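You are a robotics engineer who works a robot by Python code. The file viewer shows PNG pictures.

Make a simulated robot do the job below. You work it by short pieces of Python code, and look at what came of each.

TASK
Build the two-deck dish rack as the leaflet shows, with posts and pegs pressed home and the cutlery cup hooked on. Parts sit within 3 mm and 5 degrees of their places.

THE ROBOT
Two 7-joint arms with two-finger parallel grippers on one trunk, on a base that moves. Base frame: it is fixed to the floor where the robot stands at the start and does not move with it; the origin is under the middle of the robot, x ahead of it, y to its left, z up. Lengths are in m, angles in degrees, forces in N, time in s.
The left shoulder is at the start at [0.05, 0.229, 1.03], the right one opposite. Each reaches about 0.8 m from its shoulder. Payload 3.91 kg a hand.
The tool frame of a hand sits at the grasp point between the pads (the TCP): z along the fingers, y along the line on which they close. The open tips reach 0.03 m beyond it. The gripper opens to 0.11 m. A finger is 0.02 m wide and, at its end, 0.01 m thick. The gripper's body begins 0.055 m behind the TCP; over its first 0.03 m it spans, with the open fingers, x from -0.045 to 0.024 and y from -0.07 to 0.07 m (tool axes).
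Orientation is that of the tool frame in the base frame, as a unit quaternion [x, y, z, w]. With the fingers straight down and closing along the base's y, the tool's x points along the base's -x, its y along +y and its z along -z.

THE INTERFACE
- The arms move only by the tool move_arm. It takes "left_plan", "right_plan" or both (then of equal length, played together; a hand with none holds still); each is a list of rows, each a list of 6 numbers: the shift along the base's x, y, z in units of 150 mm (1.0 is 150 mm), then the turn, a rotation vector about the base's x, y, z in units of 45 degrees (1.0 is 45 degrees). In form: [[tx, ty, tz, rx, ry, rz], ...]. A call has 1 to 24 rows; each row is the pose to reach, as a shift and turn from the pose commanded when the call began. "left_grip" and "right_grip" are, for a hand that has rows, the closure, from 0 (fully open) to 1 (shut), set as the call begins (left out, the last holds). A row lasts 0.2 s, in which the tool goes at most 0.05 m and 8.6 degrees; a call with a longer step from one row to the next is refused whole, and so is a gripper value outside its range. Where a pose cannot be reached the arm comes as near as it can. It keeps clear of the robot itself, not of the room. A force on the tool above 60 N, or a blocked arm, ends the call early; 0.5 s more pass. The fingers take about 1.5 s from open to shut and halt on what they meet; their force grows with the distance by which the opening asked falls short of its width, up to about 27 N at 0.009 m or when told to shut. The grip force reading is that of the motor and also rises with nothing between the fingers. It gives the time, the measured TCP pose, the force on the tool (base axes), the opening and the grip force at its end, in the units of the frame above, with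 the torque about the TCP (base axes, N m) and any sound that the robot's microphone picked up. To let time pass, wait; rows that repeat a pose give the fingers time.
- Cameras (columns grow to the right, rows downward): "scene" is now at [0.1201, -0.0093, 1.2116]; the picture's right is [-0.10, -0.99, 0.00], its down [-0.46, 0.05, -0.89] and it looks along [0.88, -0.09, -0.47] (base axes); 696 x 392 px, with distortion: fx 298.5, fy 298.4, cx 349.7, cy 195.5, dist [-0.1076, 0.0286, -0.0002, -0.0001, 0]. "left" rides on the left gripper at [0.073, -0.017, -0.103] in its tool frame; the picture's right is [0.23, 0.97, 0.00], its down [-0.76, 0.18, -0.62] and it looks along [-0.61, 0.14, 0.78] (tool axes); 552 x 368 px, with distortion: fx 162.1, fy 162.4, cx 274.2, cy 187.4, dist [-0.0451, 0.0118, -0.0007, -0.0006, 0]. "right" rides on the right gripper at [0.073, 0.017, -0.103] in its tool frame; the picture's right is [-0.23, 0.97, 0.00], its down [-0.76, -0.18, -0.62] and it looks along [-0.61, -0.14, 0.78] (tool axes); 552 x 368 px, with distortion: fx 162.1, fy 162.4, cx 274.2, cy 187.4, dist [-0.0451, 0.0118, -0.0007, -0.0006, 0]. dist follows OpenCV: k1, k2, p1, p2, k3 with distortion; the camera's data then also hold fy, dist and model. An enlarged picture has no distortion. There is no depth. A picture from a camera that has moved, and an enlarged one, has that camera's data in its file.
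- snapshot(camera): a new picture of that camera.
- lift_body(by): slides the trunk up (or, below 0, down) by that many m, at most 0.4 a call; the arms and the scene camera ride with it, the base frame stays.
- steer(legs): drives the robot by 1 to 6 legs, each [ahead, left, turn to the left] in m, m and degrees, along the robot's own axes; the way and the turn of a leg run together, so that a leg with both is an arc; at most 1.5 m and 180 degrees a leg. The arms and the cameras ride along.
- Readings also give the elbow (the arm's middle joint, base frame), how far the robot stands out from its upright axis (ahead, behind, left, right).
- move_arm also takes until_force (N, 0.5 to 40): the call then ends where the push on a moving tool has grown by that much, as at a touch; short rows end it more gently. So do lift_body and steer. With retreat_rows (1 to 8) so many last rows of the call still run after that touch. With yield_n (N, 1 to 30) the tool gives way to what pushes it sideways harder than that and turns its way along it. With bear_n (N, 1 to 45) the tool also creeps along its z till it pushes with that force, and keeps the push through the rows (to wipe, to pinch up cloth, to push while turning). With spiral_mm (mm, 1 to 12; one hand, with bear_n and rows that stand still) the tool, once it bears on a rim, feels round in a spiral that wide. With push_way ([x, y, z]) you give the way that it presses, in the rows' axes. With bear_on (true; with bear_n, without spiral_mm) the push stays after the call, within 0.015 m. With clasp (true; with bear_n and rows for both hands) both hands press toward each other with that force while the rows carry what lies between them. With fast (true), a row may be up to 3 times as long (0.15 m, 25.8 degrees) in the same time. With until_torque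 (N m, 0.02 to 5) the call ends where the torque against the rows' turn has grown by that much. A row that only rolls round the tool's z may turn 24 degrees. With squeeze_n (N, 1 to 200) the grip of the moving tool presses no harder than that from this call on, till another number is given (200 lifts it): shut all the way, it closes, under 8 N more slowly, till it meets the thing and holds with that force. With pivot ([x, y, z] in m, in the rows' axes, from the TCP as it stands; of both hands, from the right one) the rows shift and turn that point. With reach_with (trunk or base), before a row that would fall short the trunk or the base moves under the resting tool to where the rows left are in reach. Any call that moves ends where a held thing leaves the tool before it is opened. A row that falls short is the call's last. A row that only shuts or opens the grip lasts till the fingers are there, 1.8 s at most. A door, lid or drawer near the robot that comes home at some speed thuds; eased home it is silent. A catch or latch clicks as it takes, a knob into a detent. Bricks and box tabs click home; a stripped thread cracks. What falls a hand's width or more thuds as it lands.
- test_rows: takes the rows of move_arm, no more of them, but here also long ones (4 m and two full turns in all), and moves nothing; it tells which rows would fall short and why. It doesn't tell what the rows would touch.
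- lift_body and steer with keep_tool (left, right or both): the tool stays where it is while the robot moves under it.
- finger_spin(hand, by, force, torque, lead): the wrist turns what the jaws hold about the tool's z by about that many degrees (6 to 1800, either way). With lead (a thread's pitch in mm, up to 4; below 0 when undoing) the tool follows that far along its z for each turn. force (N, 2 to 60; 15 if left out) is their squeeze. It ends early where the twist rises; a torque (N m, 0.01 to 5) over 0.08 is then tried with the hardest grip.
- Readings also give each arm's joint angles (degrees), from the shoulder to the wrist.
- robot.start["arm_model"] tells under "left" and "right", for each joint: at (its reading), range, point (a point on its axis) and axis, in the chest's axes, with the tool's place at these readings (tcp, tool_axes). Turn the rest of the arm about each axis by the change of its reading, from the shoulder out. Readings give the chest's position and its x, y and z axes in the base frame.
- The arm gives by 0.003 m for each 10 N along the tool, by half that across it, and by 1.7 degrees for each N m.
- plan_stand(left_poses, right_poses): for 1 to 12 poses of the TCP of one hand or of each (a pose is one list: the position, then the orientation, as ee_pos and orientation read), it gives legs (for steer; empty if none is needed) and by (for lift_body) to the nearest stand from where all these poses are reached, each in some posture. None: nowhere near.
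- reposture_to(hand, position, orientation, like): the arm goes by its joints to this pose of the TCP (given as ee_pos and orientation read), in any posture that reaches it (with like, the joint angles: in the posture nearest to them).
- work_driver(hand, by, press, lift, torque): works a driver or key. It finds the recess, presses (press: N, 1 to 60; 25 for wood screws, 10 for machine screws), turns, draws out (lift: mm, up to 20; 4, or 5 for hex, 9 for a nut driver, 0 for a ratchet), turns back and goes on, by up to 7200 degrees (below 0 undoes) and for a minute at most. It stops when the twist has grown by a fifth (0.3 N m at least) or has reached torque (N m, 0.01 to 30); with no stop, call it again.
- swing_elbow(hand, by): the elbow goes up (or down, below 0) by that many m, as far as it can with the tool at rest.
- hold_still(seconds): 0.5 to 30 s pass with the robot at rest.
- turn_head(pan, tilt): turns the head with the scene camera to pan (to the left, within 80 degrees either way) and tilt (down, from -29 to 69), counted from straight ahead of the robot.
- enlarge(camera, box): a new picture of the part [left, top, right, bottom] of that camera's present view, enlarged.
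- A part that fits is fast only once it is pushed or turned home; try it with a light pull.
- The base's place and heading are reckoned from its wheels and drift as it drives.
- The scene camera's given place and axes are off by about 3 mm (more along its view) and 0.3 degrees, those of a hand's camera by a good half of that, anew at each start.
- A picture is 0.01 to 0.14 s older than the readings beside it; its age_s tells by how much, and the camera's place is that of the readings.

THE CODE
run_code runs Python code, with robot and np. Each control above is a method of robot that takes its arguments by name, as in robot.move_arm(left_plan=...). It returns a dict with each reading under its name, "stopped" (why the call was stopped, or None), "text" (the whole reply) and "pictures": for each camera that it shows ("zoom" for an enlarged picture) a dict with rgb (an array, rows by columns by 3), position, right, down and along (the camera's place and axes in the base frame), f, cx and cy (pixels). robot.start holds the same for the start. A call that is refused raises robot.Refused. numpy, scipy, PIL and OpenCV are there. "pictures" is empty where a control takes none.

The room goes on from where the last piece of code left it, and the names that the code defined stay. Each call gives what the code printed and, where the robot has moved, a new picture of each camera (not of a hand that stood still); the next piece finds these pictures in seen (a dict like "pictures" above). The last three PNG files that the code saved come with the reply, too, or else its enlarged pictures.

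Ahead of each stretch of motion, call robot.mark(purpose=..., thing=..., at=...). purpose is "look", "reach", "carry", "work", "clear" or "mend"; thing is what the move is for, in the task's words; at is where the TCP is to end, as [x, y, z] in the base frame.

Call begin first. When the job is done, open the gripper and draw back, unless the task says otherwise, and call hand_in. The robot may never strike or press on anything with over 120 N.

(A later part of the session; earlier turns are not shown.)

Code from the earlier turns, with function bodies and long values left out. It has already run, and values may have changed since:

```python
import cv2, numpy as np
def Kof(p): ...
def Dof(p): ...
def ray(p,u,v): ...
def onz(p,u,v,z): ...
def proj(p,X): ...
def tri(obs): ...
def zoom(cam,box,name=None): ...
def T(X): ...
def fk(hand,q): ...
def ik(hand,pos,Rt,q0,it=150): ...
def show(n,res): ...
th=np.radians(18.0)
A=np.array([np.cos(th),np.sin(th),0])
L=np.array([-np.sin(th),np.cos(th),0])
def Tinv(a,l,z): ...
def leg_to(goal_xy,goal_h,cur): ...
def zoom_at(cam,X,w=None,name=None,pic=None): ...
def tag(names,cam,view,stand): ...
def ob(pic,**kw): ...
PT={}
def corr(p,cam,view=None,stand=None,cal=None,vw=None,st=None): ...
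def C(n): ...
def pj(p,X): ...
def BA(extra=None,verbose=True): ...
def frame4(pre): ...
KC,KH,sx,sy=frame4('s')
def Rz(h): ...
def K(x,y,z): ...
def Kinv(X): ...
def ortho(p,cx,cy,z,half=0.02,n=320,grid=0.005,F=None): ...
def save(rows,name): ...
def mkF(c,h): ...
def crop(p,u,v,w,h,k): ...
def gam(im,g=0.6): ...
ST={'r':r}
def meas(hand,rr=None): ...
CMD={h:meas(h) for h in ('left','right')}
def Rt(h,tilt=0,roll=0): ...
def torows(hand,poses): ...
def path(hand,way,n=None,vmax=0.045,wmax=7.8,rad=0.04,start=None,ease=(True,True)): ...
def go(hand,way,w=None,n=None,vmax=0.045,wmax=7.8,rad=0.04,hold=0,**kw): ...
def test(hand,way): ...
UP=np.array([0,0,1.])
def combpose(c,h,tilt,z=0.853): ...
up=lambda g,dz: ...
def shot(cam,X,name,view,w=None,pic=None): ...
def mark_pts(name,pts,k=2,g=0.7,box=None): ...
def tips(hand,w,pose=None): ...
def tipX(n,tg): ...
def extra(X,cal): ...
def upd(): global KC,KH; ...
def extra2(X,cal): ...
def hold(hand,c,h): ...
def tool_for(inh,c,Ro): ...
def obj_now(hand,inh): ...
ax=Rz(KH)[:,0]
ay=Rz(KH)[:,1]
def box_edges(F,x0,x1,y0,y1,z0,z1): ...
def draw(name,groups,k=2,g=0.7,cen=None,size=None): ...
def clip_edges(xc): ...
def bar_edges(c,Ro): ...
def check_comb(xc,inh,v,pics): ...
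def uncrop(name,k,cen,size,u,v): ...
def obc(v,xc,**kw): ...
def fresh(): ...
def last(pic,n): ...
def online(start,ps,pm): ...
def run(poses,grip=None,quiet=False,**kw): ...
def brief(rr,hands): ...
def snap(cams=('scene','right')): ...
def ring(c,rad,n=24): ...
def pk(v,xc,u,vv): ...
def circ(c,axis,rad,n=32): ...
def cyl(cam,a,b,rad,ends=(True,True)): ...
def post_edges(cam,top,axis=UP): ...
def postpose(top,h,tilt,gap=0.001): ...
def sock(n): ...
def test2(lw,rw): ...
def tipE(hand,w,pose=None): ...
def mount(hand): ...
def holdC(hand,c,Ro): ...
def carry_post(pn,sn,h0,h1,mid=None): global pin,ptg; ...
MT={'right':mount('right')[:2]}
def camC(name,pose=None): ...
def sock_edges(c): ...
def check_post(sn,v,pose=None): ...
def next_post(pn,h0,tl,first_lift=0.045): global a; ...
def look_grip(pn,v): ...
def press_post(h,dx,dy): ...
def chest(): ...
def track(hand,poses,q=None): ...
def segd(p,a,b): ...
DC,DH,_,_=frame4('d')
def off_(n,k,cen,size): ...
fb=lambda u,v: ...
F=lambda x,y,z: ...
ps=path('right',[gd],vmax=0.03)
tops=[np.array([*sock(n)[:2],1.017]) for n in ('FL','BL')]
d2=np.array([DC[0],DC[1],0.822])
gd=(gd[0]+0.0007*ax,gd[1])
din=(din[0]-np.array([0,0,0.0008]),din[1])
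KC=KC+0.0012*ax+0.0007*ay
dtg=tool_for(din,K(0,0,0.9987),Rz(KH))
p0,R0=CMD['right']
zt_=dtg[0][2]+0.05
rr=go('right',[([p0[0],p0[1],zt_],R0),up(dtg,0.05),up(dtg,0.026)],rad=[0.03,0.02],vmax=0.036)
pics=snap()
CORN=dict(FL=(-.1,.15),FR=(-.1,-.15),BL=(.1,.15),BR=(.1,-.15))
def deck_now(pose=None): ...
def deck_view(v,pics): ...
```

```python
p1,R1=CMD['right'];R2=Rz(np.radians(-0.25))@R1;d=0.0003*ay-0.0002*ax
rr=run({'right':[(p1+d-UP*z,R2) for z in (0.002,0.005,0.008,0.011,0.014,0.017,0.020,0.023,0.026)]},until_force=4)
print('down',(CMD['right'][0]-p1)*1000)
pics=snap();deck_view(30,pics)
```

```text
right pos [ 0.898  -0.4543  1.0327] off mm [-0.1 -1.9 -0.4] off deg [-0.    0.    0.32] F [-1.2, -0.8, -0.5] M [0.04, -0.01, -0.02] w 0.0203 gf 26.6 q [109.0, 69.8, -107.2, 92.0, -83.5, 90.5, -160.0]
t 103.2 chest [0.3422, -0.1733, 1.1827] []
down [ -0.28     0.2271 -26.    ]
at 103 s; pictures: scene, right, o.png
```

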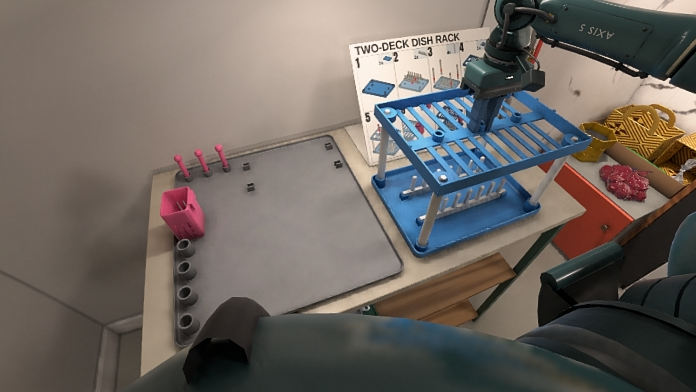

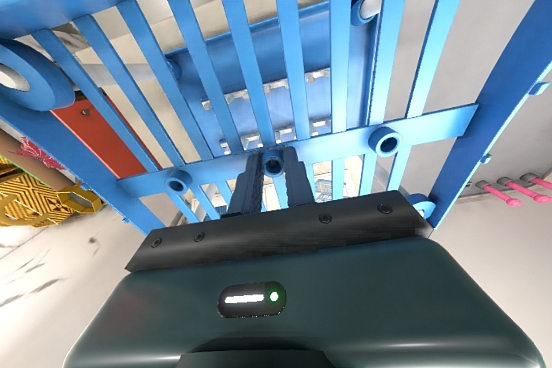

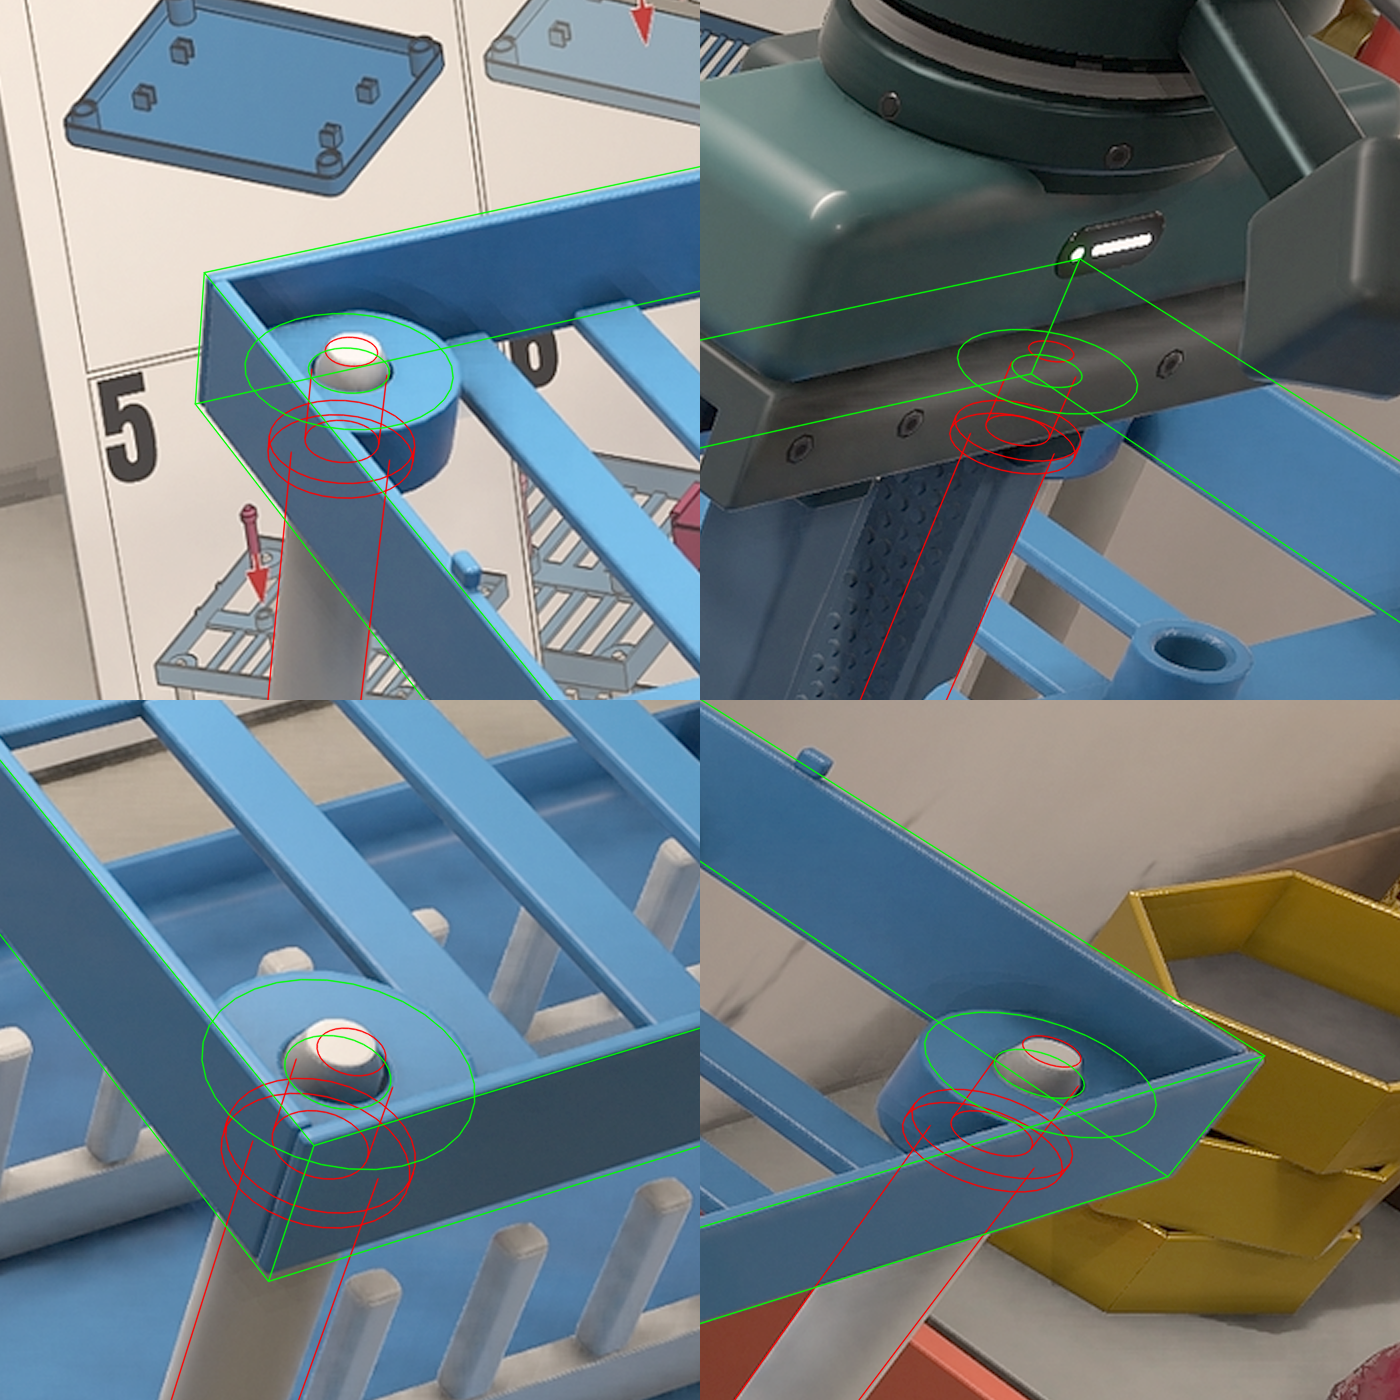

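```python
p1,R1=CMD['right']
robot.mark(purpose='work',thing='upper deck',at=list(p1-UP*0.001))
rr=run({'right':[(p1-UP*z,R1) for z in (0.002,0.004,0.006,0.008,0.010)]},until_force=20)
print('down',(CMD['right'][0]-p1)*1000)
pics=snap();deck_view(31,pics)
```

```text
right pos [ 0.898  -0.4539  1.0326] off mm [-0.1 -1.5  9.5] off deg [ 0.02 -0.11  0.45] F [-1.4, -5.1, 16.7] M [-0.08, 0.22, 0.02] w 0.0203 gf 27.0 q [108.6, 69.6, -107.0, 91.8, -83.6, 90.3, -160.1]
t 104.4 chest [0.3413, -0.1742, 1.1848] []
down [  0.   0. -10.]
at 104 s; pictures: scene, o.png
```

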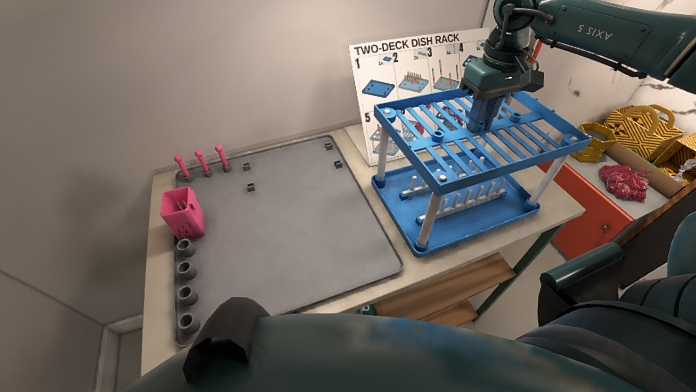

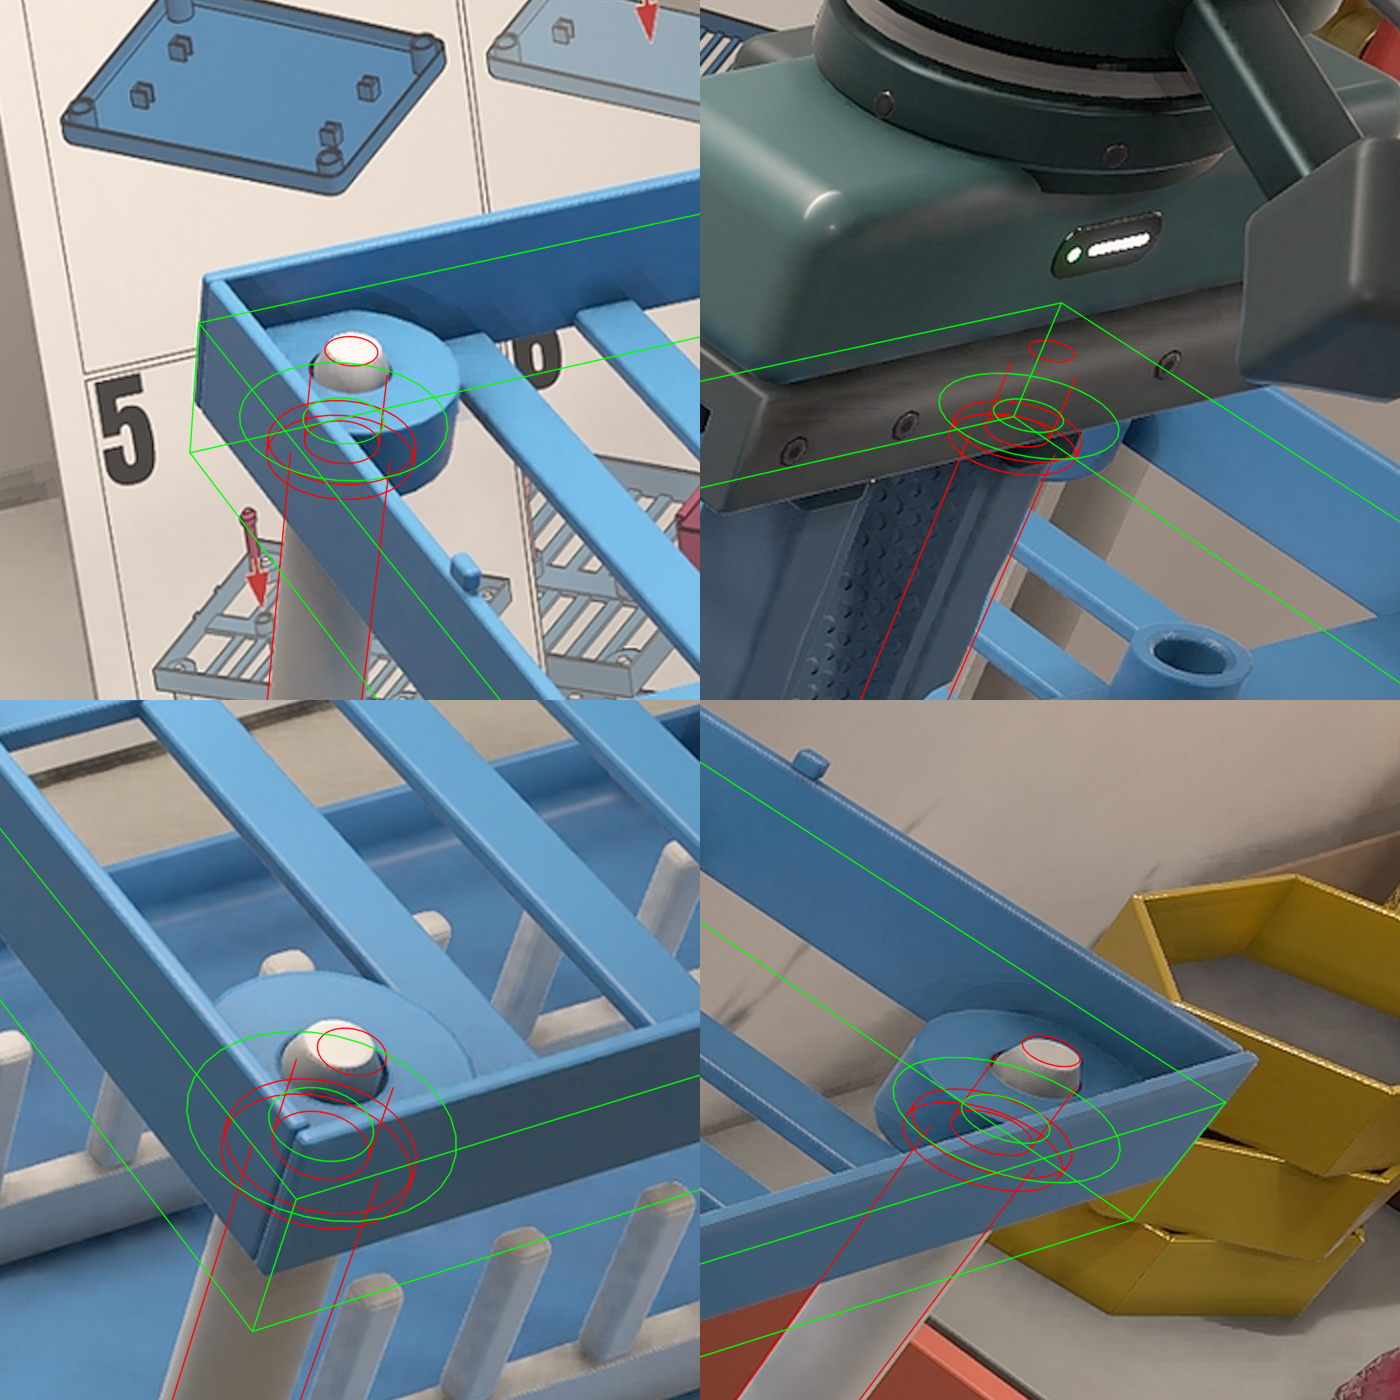

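```python
d=np.array([-0.0004,-0.0016,0])
rr=run({'right':[(p1+d*k-UP*z,R1) for k,z in ((0.6,0.013),(1,0.016),(1.2,0.019),(1.2,0.019))]})
rr=run({'right':[(p1+d*k-UP*z,R1) for k,z in ((0.6,0.010),(0,0.0))]})
```

```text
right pos [ 0.8979 -0.454   1.0326] off mm [ 0.3  0.3 18.5] off deg [ 0.03 -0.23  0.33] F [-1.9, -3.1, 34.4] M [-0.15, 0.43, -0.06] w 0.0203 gf 26.8 q [108.2, 69.7, -106.8, 91.6, -83.7, 90.0, -160.5]
t 105.3 chest [0.3392, -0.1719, 1.1839] []
right pos [ 0.8979 -0.454   1.0326] off mm [-0.2 -1.6 -0.5] off deg [ 0.02 -0.11  0.33] F [0.4, -0.1, -0.2] M [0.05, -0.1, 0.01] w 0.0203 gf 27.0 q [108.4, 70.0, -106.4, 92.3, -83.8, 90.6, -159.9]
t 106.1 chest [0.3434, -0.1724, 1.1824] []
at 106 s; pictures: scene
```

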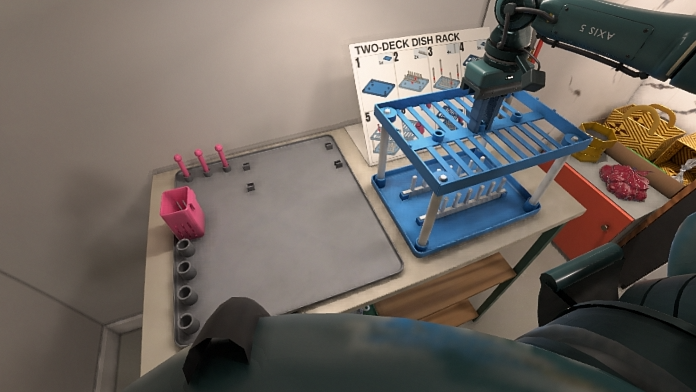

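```python
def pegpose(c,hrel,tilt=45,z=0.848):
    R_=Rt(th+np.radians(hrel),tilt);return np.array([c[0],c[1],z])-0.018*R_[:,2],R_
BOSS=[0.095,0.0,-0.095]
shift=-0.21*L-0.004*A
sh=lambda g:(g[0]-shift,g[1])      # as seen from here
Lstart=CMD['left']
for g,hp,yb,ht in [('g3',8,-0.095,-70),('g2',16,0,-58),('g1',26,0.095,-45)]:
    a=pegpose(PT[g],hp);b=pegpose(K(0,yb,0),ht,z=0.848+0.1957+0.004)
    way=[sh(x) for x in [up(a,0.07),a,up(a,0.07),(Tinv(0.25,-0.4,1.12),Rt(th+np.radians((hp+ht)/2),45)),up(b,0.07),b]]
    print(g,end=' ');test('left',way)
    ps=path('left',way);tr=track('left',ps);print('  q2 min',min(t[0][1] for t in tr).round(),'q4 min',min(t[0][3] for t in tr).round(),'q7',min(t[0][6] for t in tr).round(),max(t[0][6] for t in tr).round(),'err',round(max(t[1] for t in tr),4),'elbow end',T(tr[-1][2][3]+shift))
RP=(Tinv(0.03,-0.84,1.09),Rt(np.radians(0),30))
test('right',[up(CMD['right'],0.06),RP])
```

```text
g3 every row is in reach
  q2 min -16.0 q4 min 49.0 q7 -161.0 -115.0 err 0.0002 elbow end [ 0.0582 -0.3606  1.2051]
g2 every row is in reach
  q2 min -0.0 q4 min 46.0 q7 -135.0 -114.0 err 0.0002 elbow end [ 0.0772 -0.2764  1.2213]
g1 every row is in reach
  q2 min 13.0 q4 min 39.0 q7 -130.0 -106.0 err 0.0003 elbow end [ 0.0752 -0.2033  1.2256]
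every row is in reach
at 106 s; pictures: scene
```

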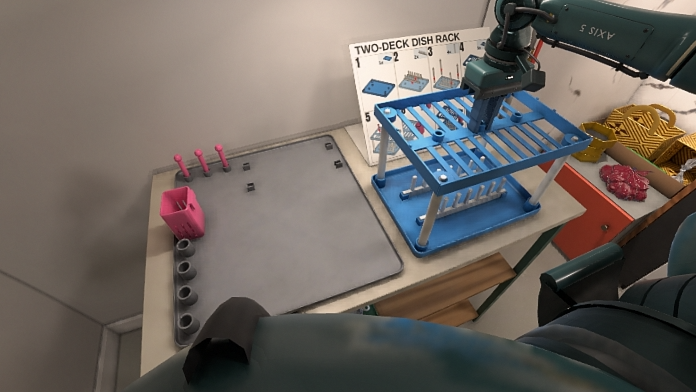

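```python
robot.mark(purpose='clear',thing='upper deck',at=list(RP[0]))
run({'right':[CMD['right']]},{'right':0.032},quiet=True)
rr=go('right',[up(CMD['right'],0.065),RP],rad=0.03)
pics=snap()
for n in CORN: shot('scene',K(*CORN[n],1.0167),'w'+n,'s32',pic=pics['scene'])
shot('scene',K(0,0,1.018),'wC','s32',pic=pics['scene'],w=150)
shot('scene',PT['g2']-UP*0.03,'wg','s32',pic=pics['scene'])
shot('right',K(0,0,1.018),'wr','r32',pic=pics['right'],w=330)
cur=rr['robot x, y, heading'];goal=np.array([cur[0],cur[1],0])+shift
robot.mark(purpose='reach',thing='pegs',at=list(CMD['left'][0]+shift))
before={h:meas(h) for h in CMD}
rr=robot.steer(legs=[leg_to(goal,cur[2],cur)]);ST['r']=rr;print(rr['text'])
```

```text
right pos [ 0.8212 -0.625   1.0913] off mm [ 1.1 -0.4  1.3] off deg [ 0.22 -0.38  0.06] F [0.1, 0.3, -0.1] M [-0.02, -0.02, 0.0] w 0.0315 gf 0.1 q [122.6, 112.0, -99.1, 112.6, -101.3, 85.1, -164.5]
t 108.7 chest [0.3429, -0.1731, 1.1883] []
t: 111.4
left_ee_pos: [0.6861, 0.1731, 1.0493]
left_orientation: [-0.241, 0.908, 0.087, 0.331]
left_force: [-0.1, 0.1, 0.5]
left_moment: [-0.02, -0.02, 0.04]
left_gripper_width: 0.1098
left_gripper_force: 0.1
left_joint angles: [99.6, 98.3, -97.4, 125.2, -118.1, 63.1, -132.7]
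left_elbow: [0.2802, 0.1508, 1.1794]
right_ee_pos: [0.8801, -0.8266, 1.0914]
right_orientation: [0.001, 0.966, 0.001, 0.259]
right_force: [-0.4, 0.2, 0.4]
right_moment: [0.01, -0.03, -0.01]
right_gripper_width: 0.0315
right_gripper_force: 0.0
right_joint angles: [122.5, 112.0, -99.1, 112.6, -101.4, 85.2, -164.5]
right_elbow: [0.5157, -0.8882, 1.1301]
trunk travel left (down, up): [-0.409, 0.094]
robot x, y, heading: [0.402, -0.3743, 15.9]
stands out: [0.461, 0.295, 0.599, 0.618]
chest position: [0.4031, -0.3738, 1.1887]
chest axes: [[0.9624, 0.2716, 0.0], [-0.2716, 0.9624, 0.0003], [0.0001, -0.0002, 1.0]]
head pan, tilt: [-20.0, 48.1]
stops so far: 1
at 111 s; pictures: scene, right, left, 303_zoom.png, 304_zoom.png, 305_zoom.png
```

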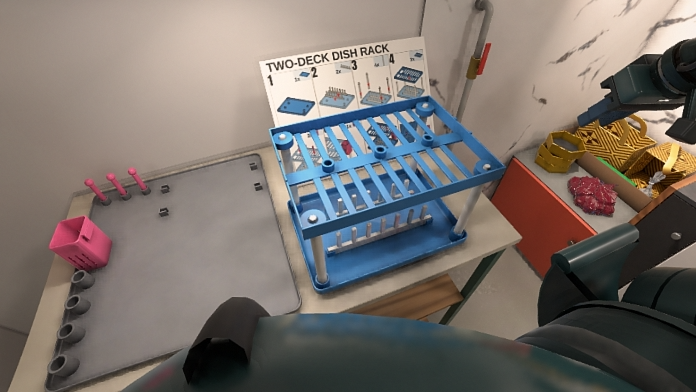

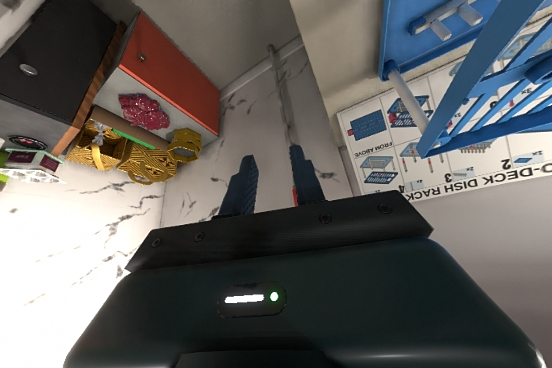

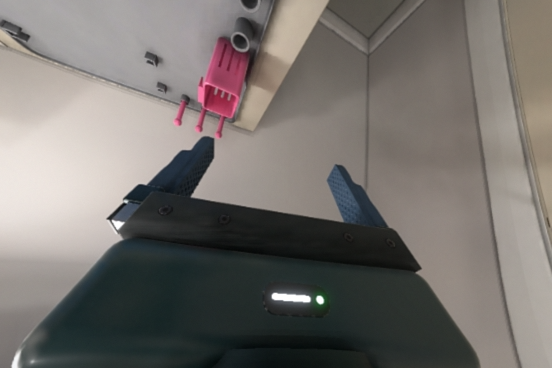

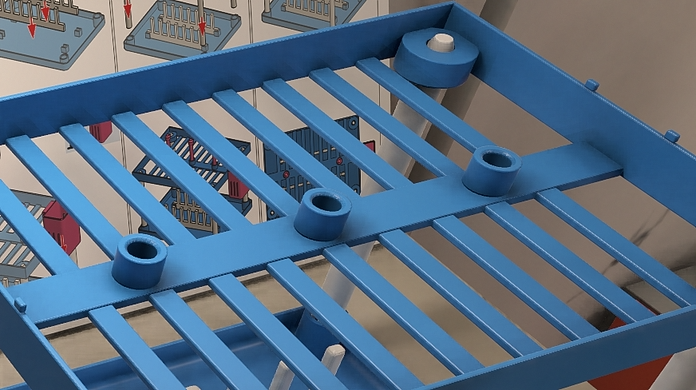

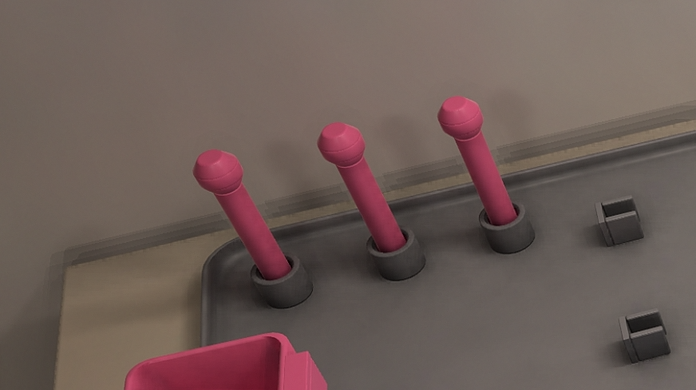

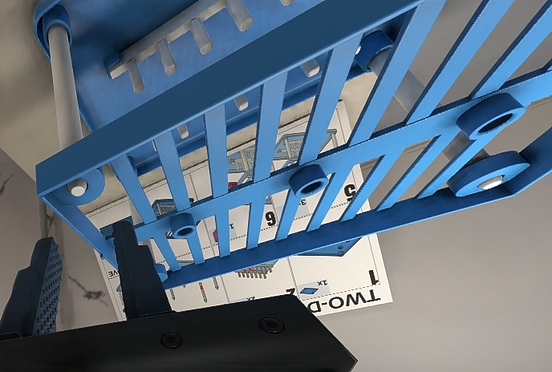

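```python
CMD={h:meas(h) for h in CMD}
pics=snap(('scene','left'));CUR=2
shot('scene',PT['g2']-UP*0.03,'xg','s33',pic=pics['scene'])
shot('scene',K(0,0,1.018),'xC','s33',pic=pics['scene'],w=150)
for n in CORN: shot('scene',K(*CORN[n],1.0167),'x'+n,'s33',pic=pics['scene'])
shot('left',PT['g2']-UP*0.03,'xl','l33',pic=pics['left'])
def tile(n,X,k=3,size=(300,300)):
    im=draw(n,[],k,cen=X,size=size).copy();cv2.drawMarker(im,(size[0]//2,size[1]//2),(255,0,0),cv2.MARKER_CROSS,9,1);return im
rows=[]
for pre in 'wx':
    rows.append([tile(pre+n,K(*CORN[n],1.0167),3,(200,200)) for n in CORN]+[tile(pre+'C',K(0,y,1.0177),3,(200,200)) for y in BOSS])
    rows.append([tile(pre+'g',PT[g],3,(200,200)) for g in ('g1','g2','g3')]+([tile('xl',PT[g],3,(200,200)) for g in ('g1','g2','g3')] if pre=='x' else []))
save(rows,'o.png')
```

```text
at 111 s; pictures: o.png
```

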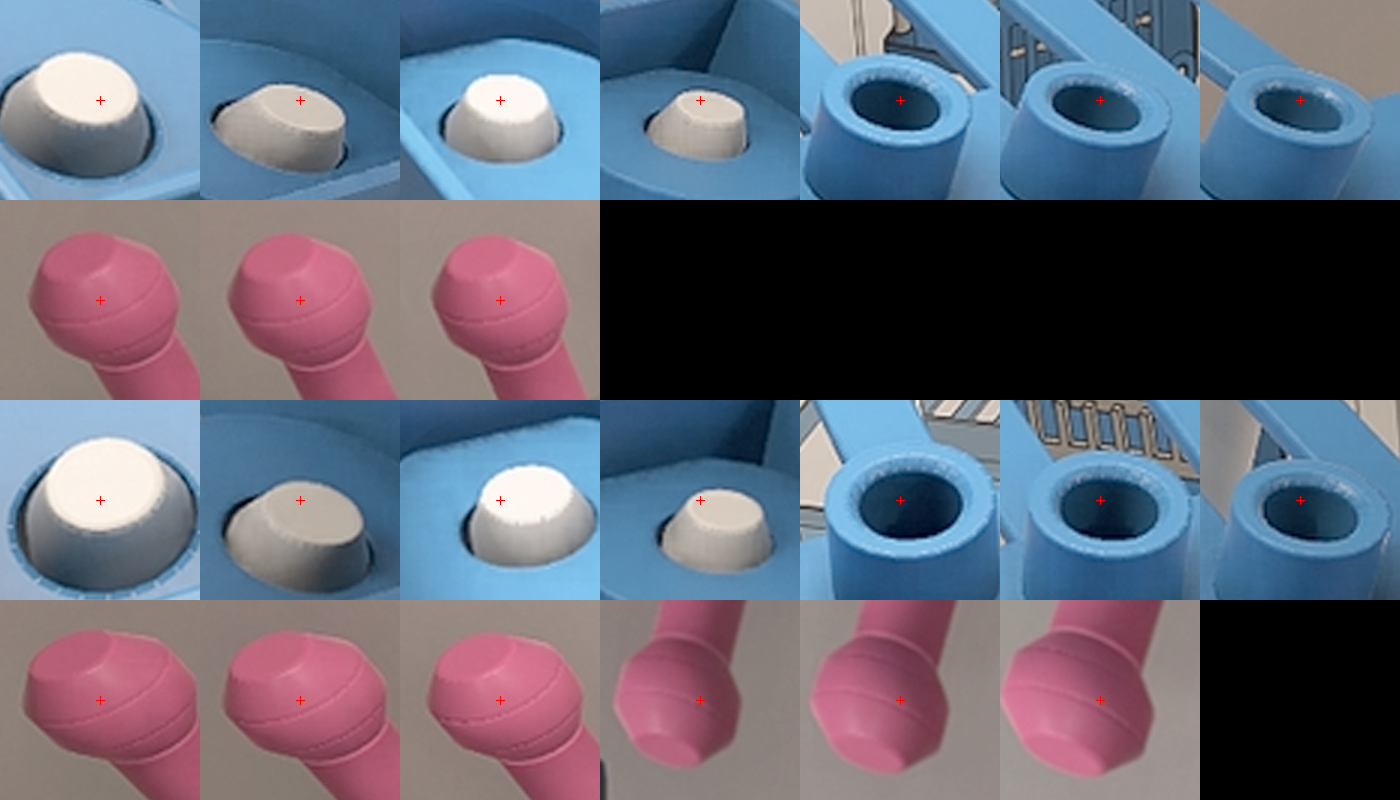

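```python
def tp(n,X,du,dv,k=3):
    u,v=(pj(C(n),X)[0]*k).astype(int);return (C(n),(u+du+.5)/k-.5,(v+dv+.5)/k-.5)
def fit2d(loc,wor):
    loc,wor=np.array(loc)[:,:2],np.array(wor)[:,:2];a_,b_=loc-loc.mean(0),wor-wor.mean(0)
    h=np.arctan2((a_[:,0]*b_[:,1]-a_[:,1]*b_[:,0]).sum(),(a_*b_).sum());c=wor.mean(0)-Rz(h)[:2,:2]@loc.mean(0)
    return c,h,(wor-loc@Rz(h)[:2,:2].T-c)*1000
loc=[];wor=[]
for n,d in dict(FL=(5,-16),FR=(11,12),BL=(28,-6),BR=(27,10)).items():
    X=K(*CORN[n],1.0167);loc.append(CORN[n]);wor.append(onz(*tp('x'+n,X,*d),1.0167))
for y,d in zip(BOSS,[(12,0),(10,2),(10,4)]):
    X=K(0,y,1.0177);loc.append((0,y));wor.append(onz(*tp('xC',X,*d),1.0177))
c,h,e=fit2d(loc,wor);print(c,KC,np.degrees(h),np.degrees(KH),e.round(1))
GP={}
for g,d,dl in [('g1',(11,-3),(-22,2)),('g2',(5,-3),(-19,3)),('g3',(6,-2),(-23,3))]:
    GP[g]=onz(*tp('xg',PT[g],*d),0.8758);print(g,PT[g],GP[g],onz(*tp('xl',PT[g],*dl),0.8758))
KC=np.r_[c,0.8313];KH=h;ax=Rz(KH)[:,0];ay=Rz(KH)[:,1]
a=pegpose(GP['g3'],8)
robot.mark(purpose='reach',thing='first peg',at=list(a[0]))
pre=(a[0]-0.03*a[1][:,2]+UP*0.012,a[1])
rr=go('left',[(a[0]-0.08*a[1][:,2]+UP*0.05,a[1]),pre],w=0.03,rad=0.05)
MT['left']=(np.array([0.073,-0.0173,-0.1038]),np.array([[0.2269,-0.7614,-0.6073],[0.9739,0.1774,0.1414],[0,-0.6236,0.7818]]));print(mount('left'))
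def peg_edges(cam,hc,axis=UP):
    return circ(hc,axis,0.009)+circ(hc+axis*0.008,axis,0.0045)+cyl(cam,hc-axis*0.009,hc-axis*0.0728,0.0055)
def peg_view(g,v,w):
    pics=snap(('scene','left'));X=GP[g]-UP*0.025
    shot('scene',X,f's{v}',f's{v}',pic=pics['scene']);shot('left',X,f'l{v}',f'l{v}',pic=pics['left'],w=150);camC(f'l{v}')
    save([[draw(n,[((0,0,255),peg_edges(C(n)['position'],GP[g])),((0,255,0),tipE('left',w,CMD['left']))],2,cen=X,size=(700,740)) for n in (f's{v}',f'l{v}')]],'o.png')
peg_view('g3',34,0.03)
```

```text
[ 0.8975 -0.4542] [ 0.8977 -0.4529  0.8313] 16.749949246623828 17.296184811626837 [[ 0.8 -0.3]
 [ 0.3  0.5]
 [-0.3 -0.9]
 [-0.8 -0. ]
 [-0.4 -0.2]
 [-0.   0.3]
 [ 0.5  0.6]]
g1 [1.0071 0.2112 0.8757] [1.0079 0.2103 0.8758] [1.0106 0.2088 0.8758]
g2 [1.0217 0.1626 0.8758] [1.0226 0.1625 0.8758] [1.025  0.1605 0.8758]
g3 [1.0364 0.1147 0.8758] [1.0371 0.1144 0.8758] [1.0402 0.1122 0.8758]
left pos [1.0048 0.1013 0.8925] off mm [-1.8  1.8 -1.4] off deg [ 0.1  -0.11 -0.2 ] F [0.3, 0.3, -0.1] M [-0.02, 0.01, -0.01] w 0.0297 gf 0.1 q [77.5, 32.5, -100.0, 58.1, -132.0, 39.5, -117.6]
t 114.1 chest [0.404, -0.3744, 1.1924] []
(array([ 0.0731, -0.0177, -0.1053]), array([[ 0.2267, -0.7622, -0.6064],
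       [ 0.974 ,  0.1769,  0.1418],
       [-0.0008, -0.6227,  0.7824]]), array([0., 0., 0.]))
at 114 s; pictures: scene, left, o.png
```

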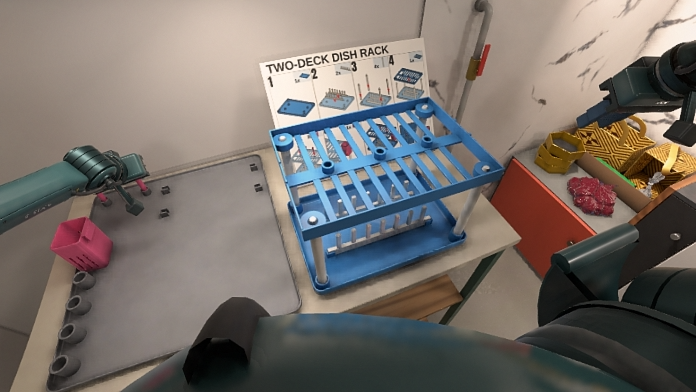

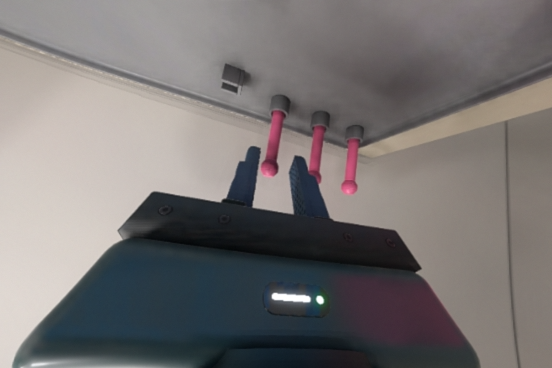

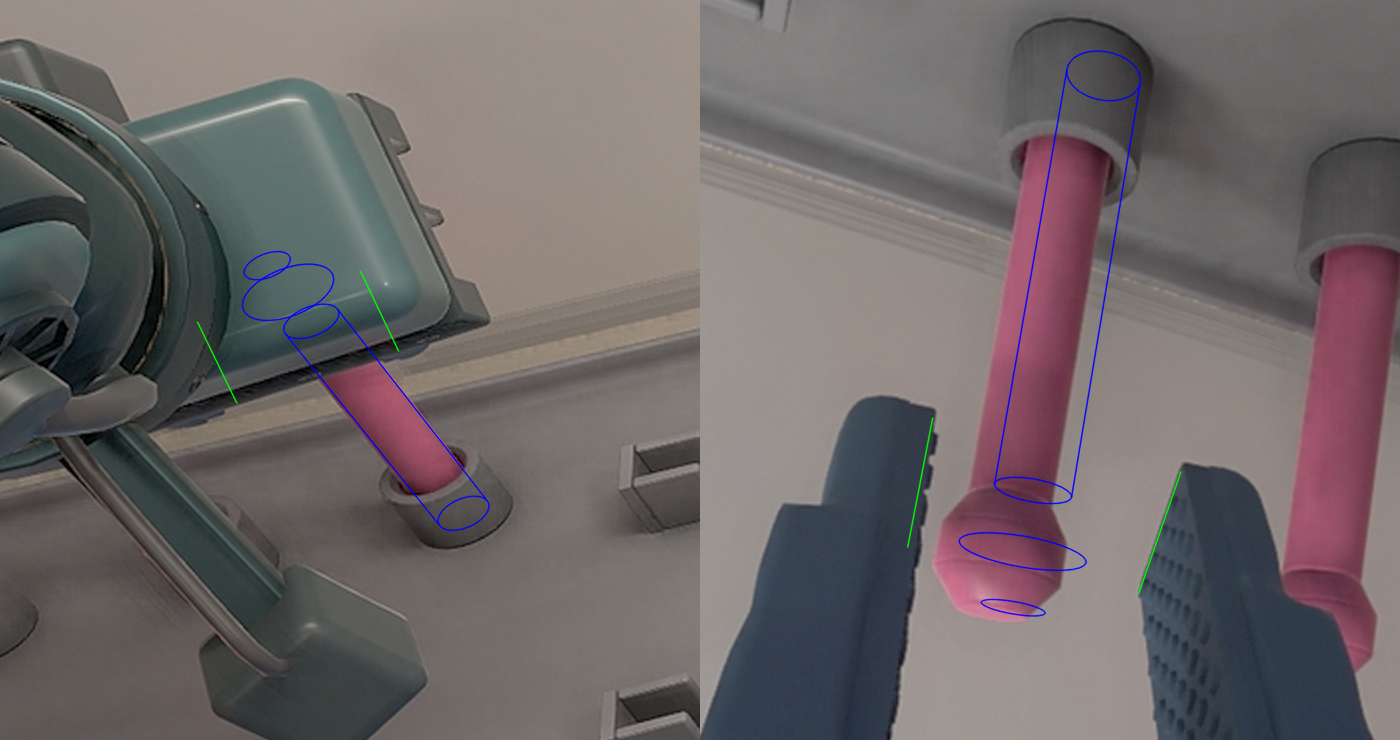

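```python
mp,mR=MT['left'];MT['left']=(mp+0.001*mR[:,1],mR)
p,R_=CMD['left'];CMD['left']=(p+0.0031*R_[:,1]-0.002*UP,R_)
rr=go('left',[a],vmax=0.02)
rr=run({'left':[CMD['left']]},{'left':0.0})
peg_view('g3',35,0.012)
```

```text
left pos [1.0267 0.106  0.8629] off mm [ 1.  -2.8  2.2] off deg [-0.    0.13 -0.1 ] F [0.3, 0.3, 0.0] M [0.02, 0.0, -0.03] w 0.0297 gf 0.0 q [73.9, 24.7, -99.6, 42.7, -126.8, 33.2, -124.8]
t 115.2 chest [0.4041, -0.3745, 1.1924] []
left pos [1.0266 0.1061 0.8628] off mm [ 0.9 -2.7  2.1] off deg [ 0.04  0.14 -0.2 ] F [-0.7, -0.2, -0.3] M [-0.01, -0.01, 0.04] w 0.0104 gf 26.9 q [73.9, 24.7, -99.6, 42.7, -126.8, 33.3, -124.7]
t 115.9 chest [0.4041, -0.3745, 1.1924] ['left_mean force: [-0.17, 0.59, 0.29]', 'right_mean force: [0.07, -0.21, 0.18]']
at 116 s; pictures: scene, left, o.png
```

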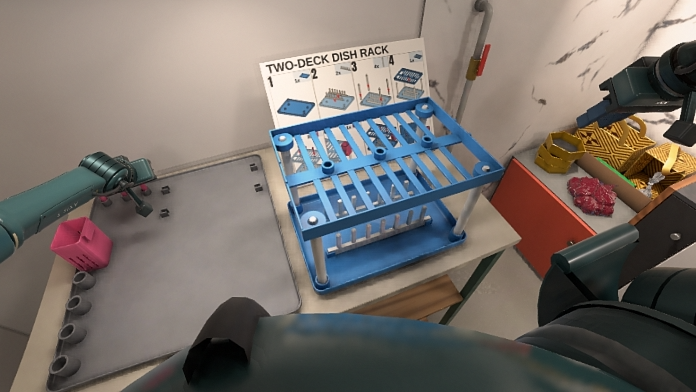

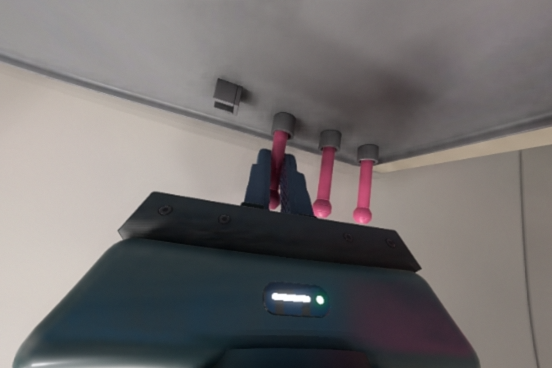

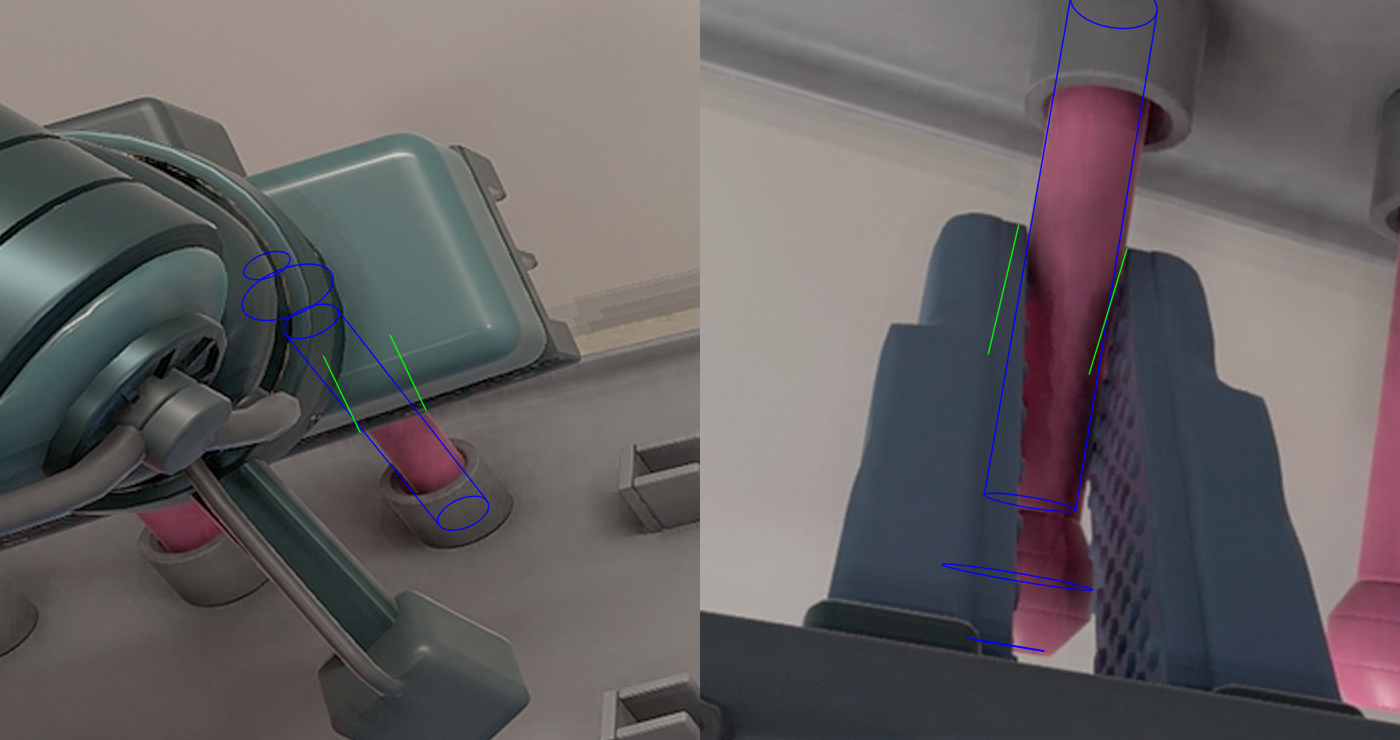

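```python
p,R_=CMD['left'];CMD['left']=(p+np.array([0.0004,-0.0012,0.0005]),R_)
def carry_peg(g,hp,yb,ht):
    global gin,gtg
    gin=holdC('left',[*GP[g][:2],0.803],Rz(th+np.radians(hp)));gin[0][1]=0
    gtg=tool_for(gin,K(0,yb,1.0177),Rz(th+np.radians(ht)))   # foot level with the boss's top
    robot.mark(purpose='carry',thing='peg',at=list(gtg[0]-UP*0.015))
    p0,R0=CMD['left']
    way=[(p0+UP*0.06,R0),(Tinv(0.27,-0.40,1.125),Rt(th+np.radians(hp*0.45+ht*0.55),45)),up(gtg,0.045),up(gtg,0.005)]
    return go('left',way,rad=[0.03,0.12,0.025])
def boss_view(yb,v):
    pics=snap(('scene','left'));X=K(0,yb,1.0177);p,R_=CMD['left'];foot=p+R_@gin[0];axis=(R_@gin[1])[:,2]
    shot('scene',X,f's{v}',f's{v}',pic=pics['scene']);shot('left',X,f'l{v}',f'l{v}',pic=pics['left']);camC(f'l{v}')
    ims=[]
    for n,k in ((f's{v}',3),(f'l{v}',2)):
        cam=C(n)['position'];ims.append(draw(n,[((255,0,0),cyl(cam,X,X-UP*0.013,0.01)+circ(X,UP,0.0062)),((0,255,0),cyl(cam,foot,foot+axis*0.06,0.006))],k,cen=X+UP*0.005,size=(700,700)))
    save([ims],'o.png')
rr=carry_peg('g3',8,-0.095,-70)
boss_view(-0.095,36)
```

```text
left pos [ 0.9173 -0.5369  1.083 ] off mm [ 0.4 -1.9  2.1] off deg [ 0.21 -0.03  0.38] F [1.0, -0.4, -0.6] M [-0.02, -0.01, -0.02] w 0.0104 gf 26.3 q [95.4, -16.3, -91.1, 66.5, -99.1, 46.8, -158.8]
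t 120.4 chest [0.4039, -0.3735, 1.1885] []
at 120 s; pictures: scene, left, o.png
```

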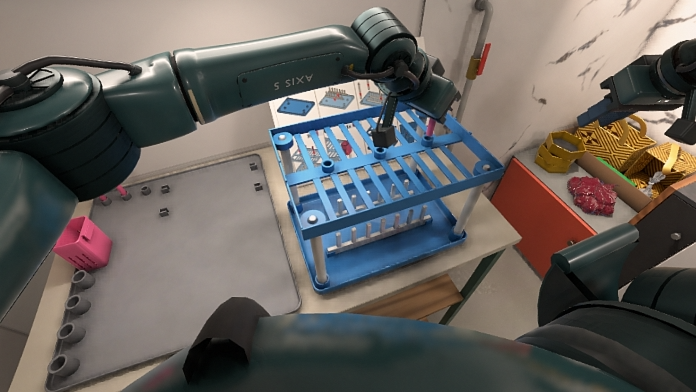

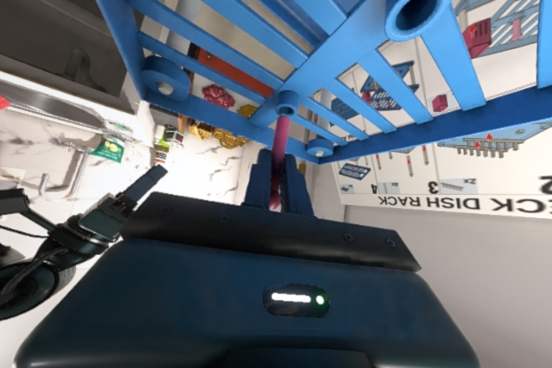

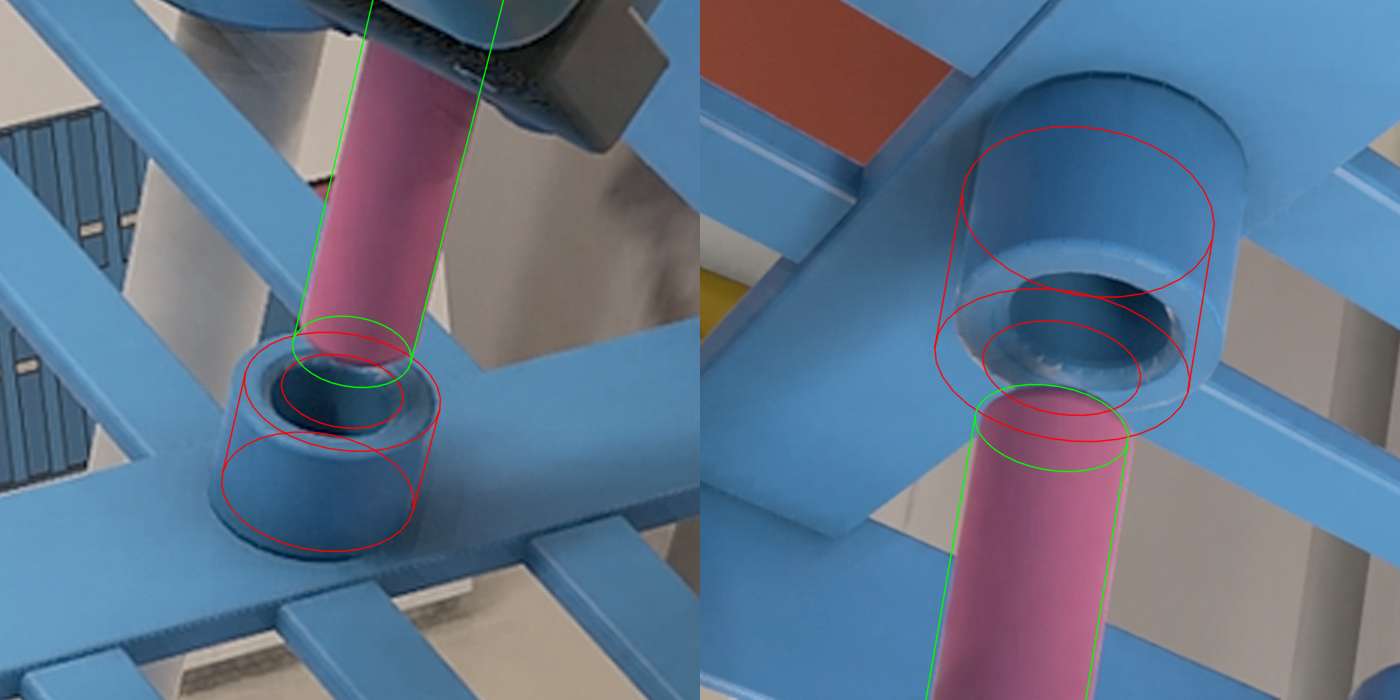

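```python
def press_peg(da,dl,depth=0.031):
    p1,R1=CMD['left'];d=da*A+dl*L
    robot.mark(purpose='work',thing='peg',at=list(p1+d-UP*(depth-0.006)))
    zs=[0.001]+list(np.arange(0.005,depth-0.002,0.005))+[depth]
    rr=run({'left':[(p1+d-UP*z,R1) for z in zs]},until_force=9)
    print('down',(CMD['left'][0]-p1)*1000);return rr
rr=press_peg(0.0015,0)
boss_view(-0.095,37)
```

```text
left pos [ 0.92   -0.5357  1.0645] off mm [ 1.7 -1.2  0. ] off deg [ 0.14 -0.04  0.19] F [-0.5, 0.0, -0.7] M [0.01, 0.05, 0.0] w 0.0104 gf 27.1 q [93.7, -16.4, -92.5, 66.1, -100.1, 45.4, -158.8]
t 122.3 chest [0.4039, -0.3736, 1.1883] ['heard: snap', "stopped in row 7 (left hand): the force on the tool changed by as much as was asked; the commanded pose now lies on the row's line, as far along as the tool got"]
down [  1.4266   0.4635 -16.4279]
at 122 s; pictures: scene, left, o.png
```

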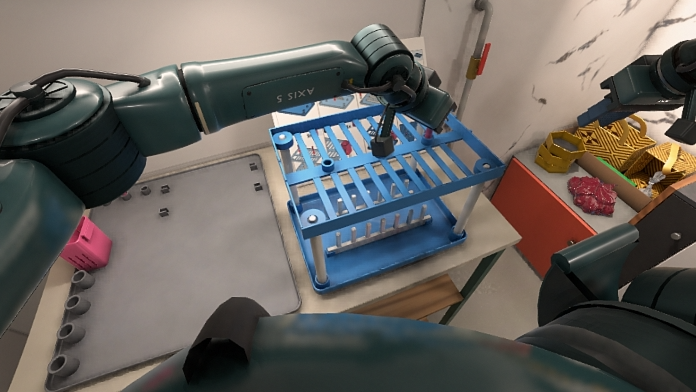

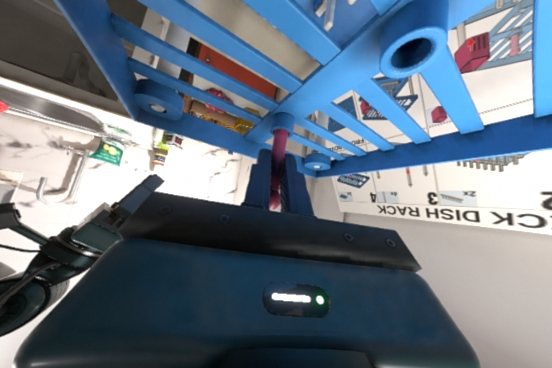

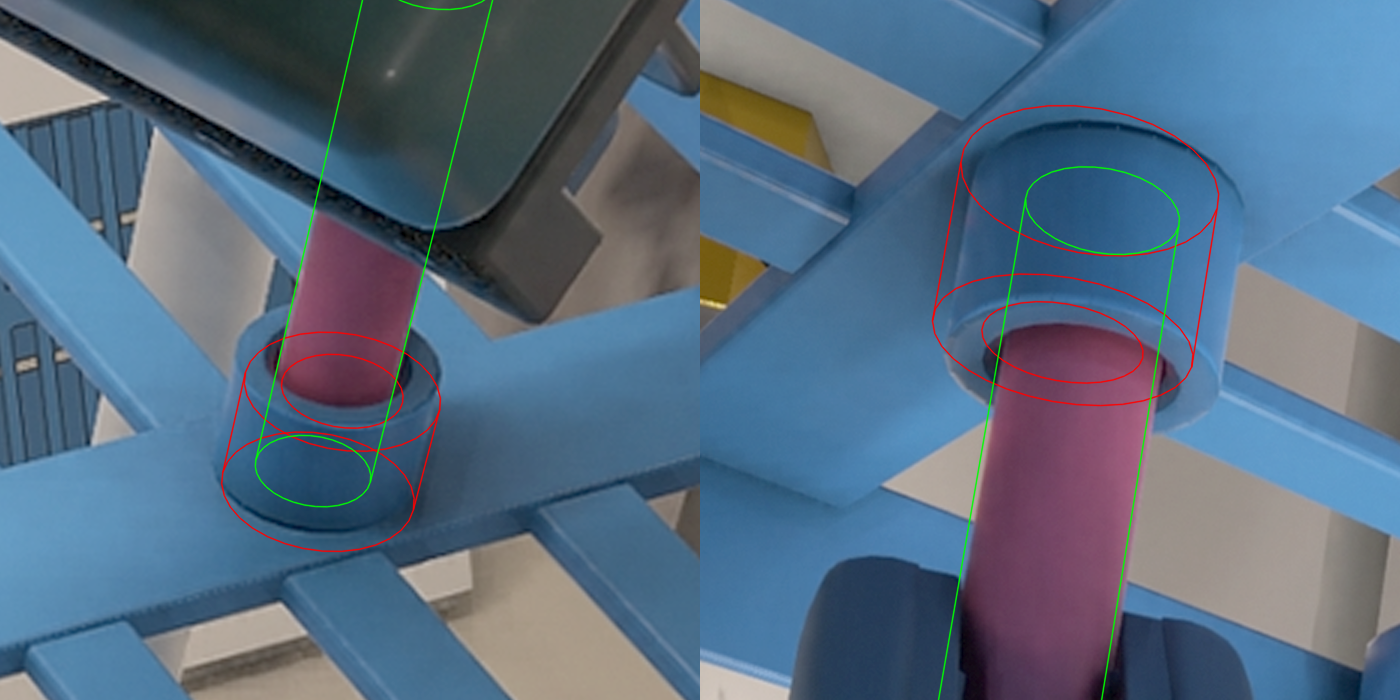

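```python
p1,R1=CMD['left']
rr=run({'left':[(p1-UP*0.003,R1),(p1-UP*0.0055,R1)]})
boss_view(-0.095,38)
```

```text
left pos [ 0.917  -0.537   1.0616] off mm [-1.3 -2.5  2.6] off deg [ 0.25 -0.05  0.28] F [-0.4, 0.8, 3.8] M [-0.01, -0.01, -0.01] w 0.0104 gf 26.5 q [93.4, -16.4, -92.8, 66.2, -100.6, 45.0, -158.5]
t 122.9 chest [0.4037, -0.3735, 1.1885] []
at 123 s; pictures: scene, left, o.png
```

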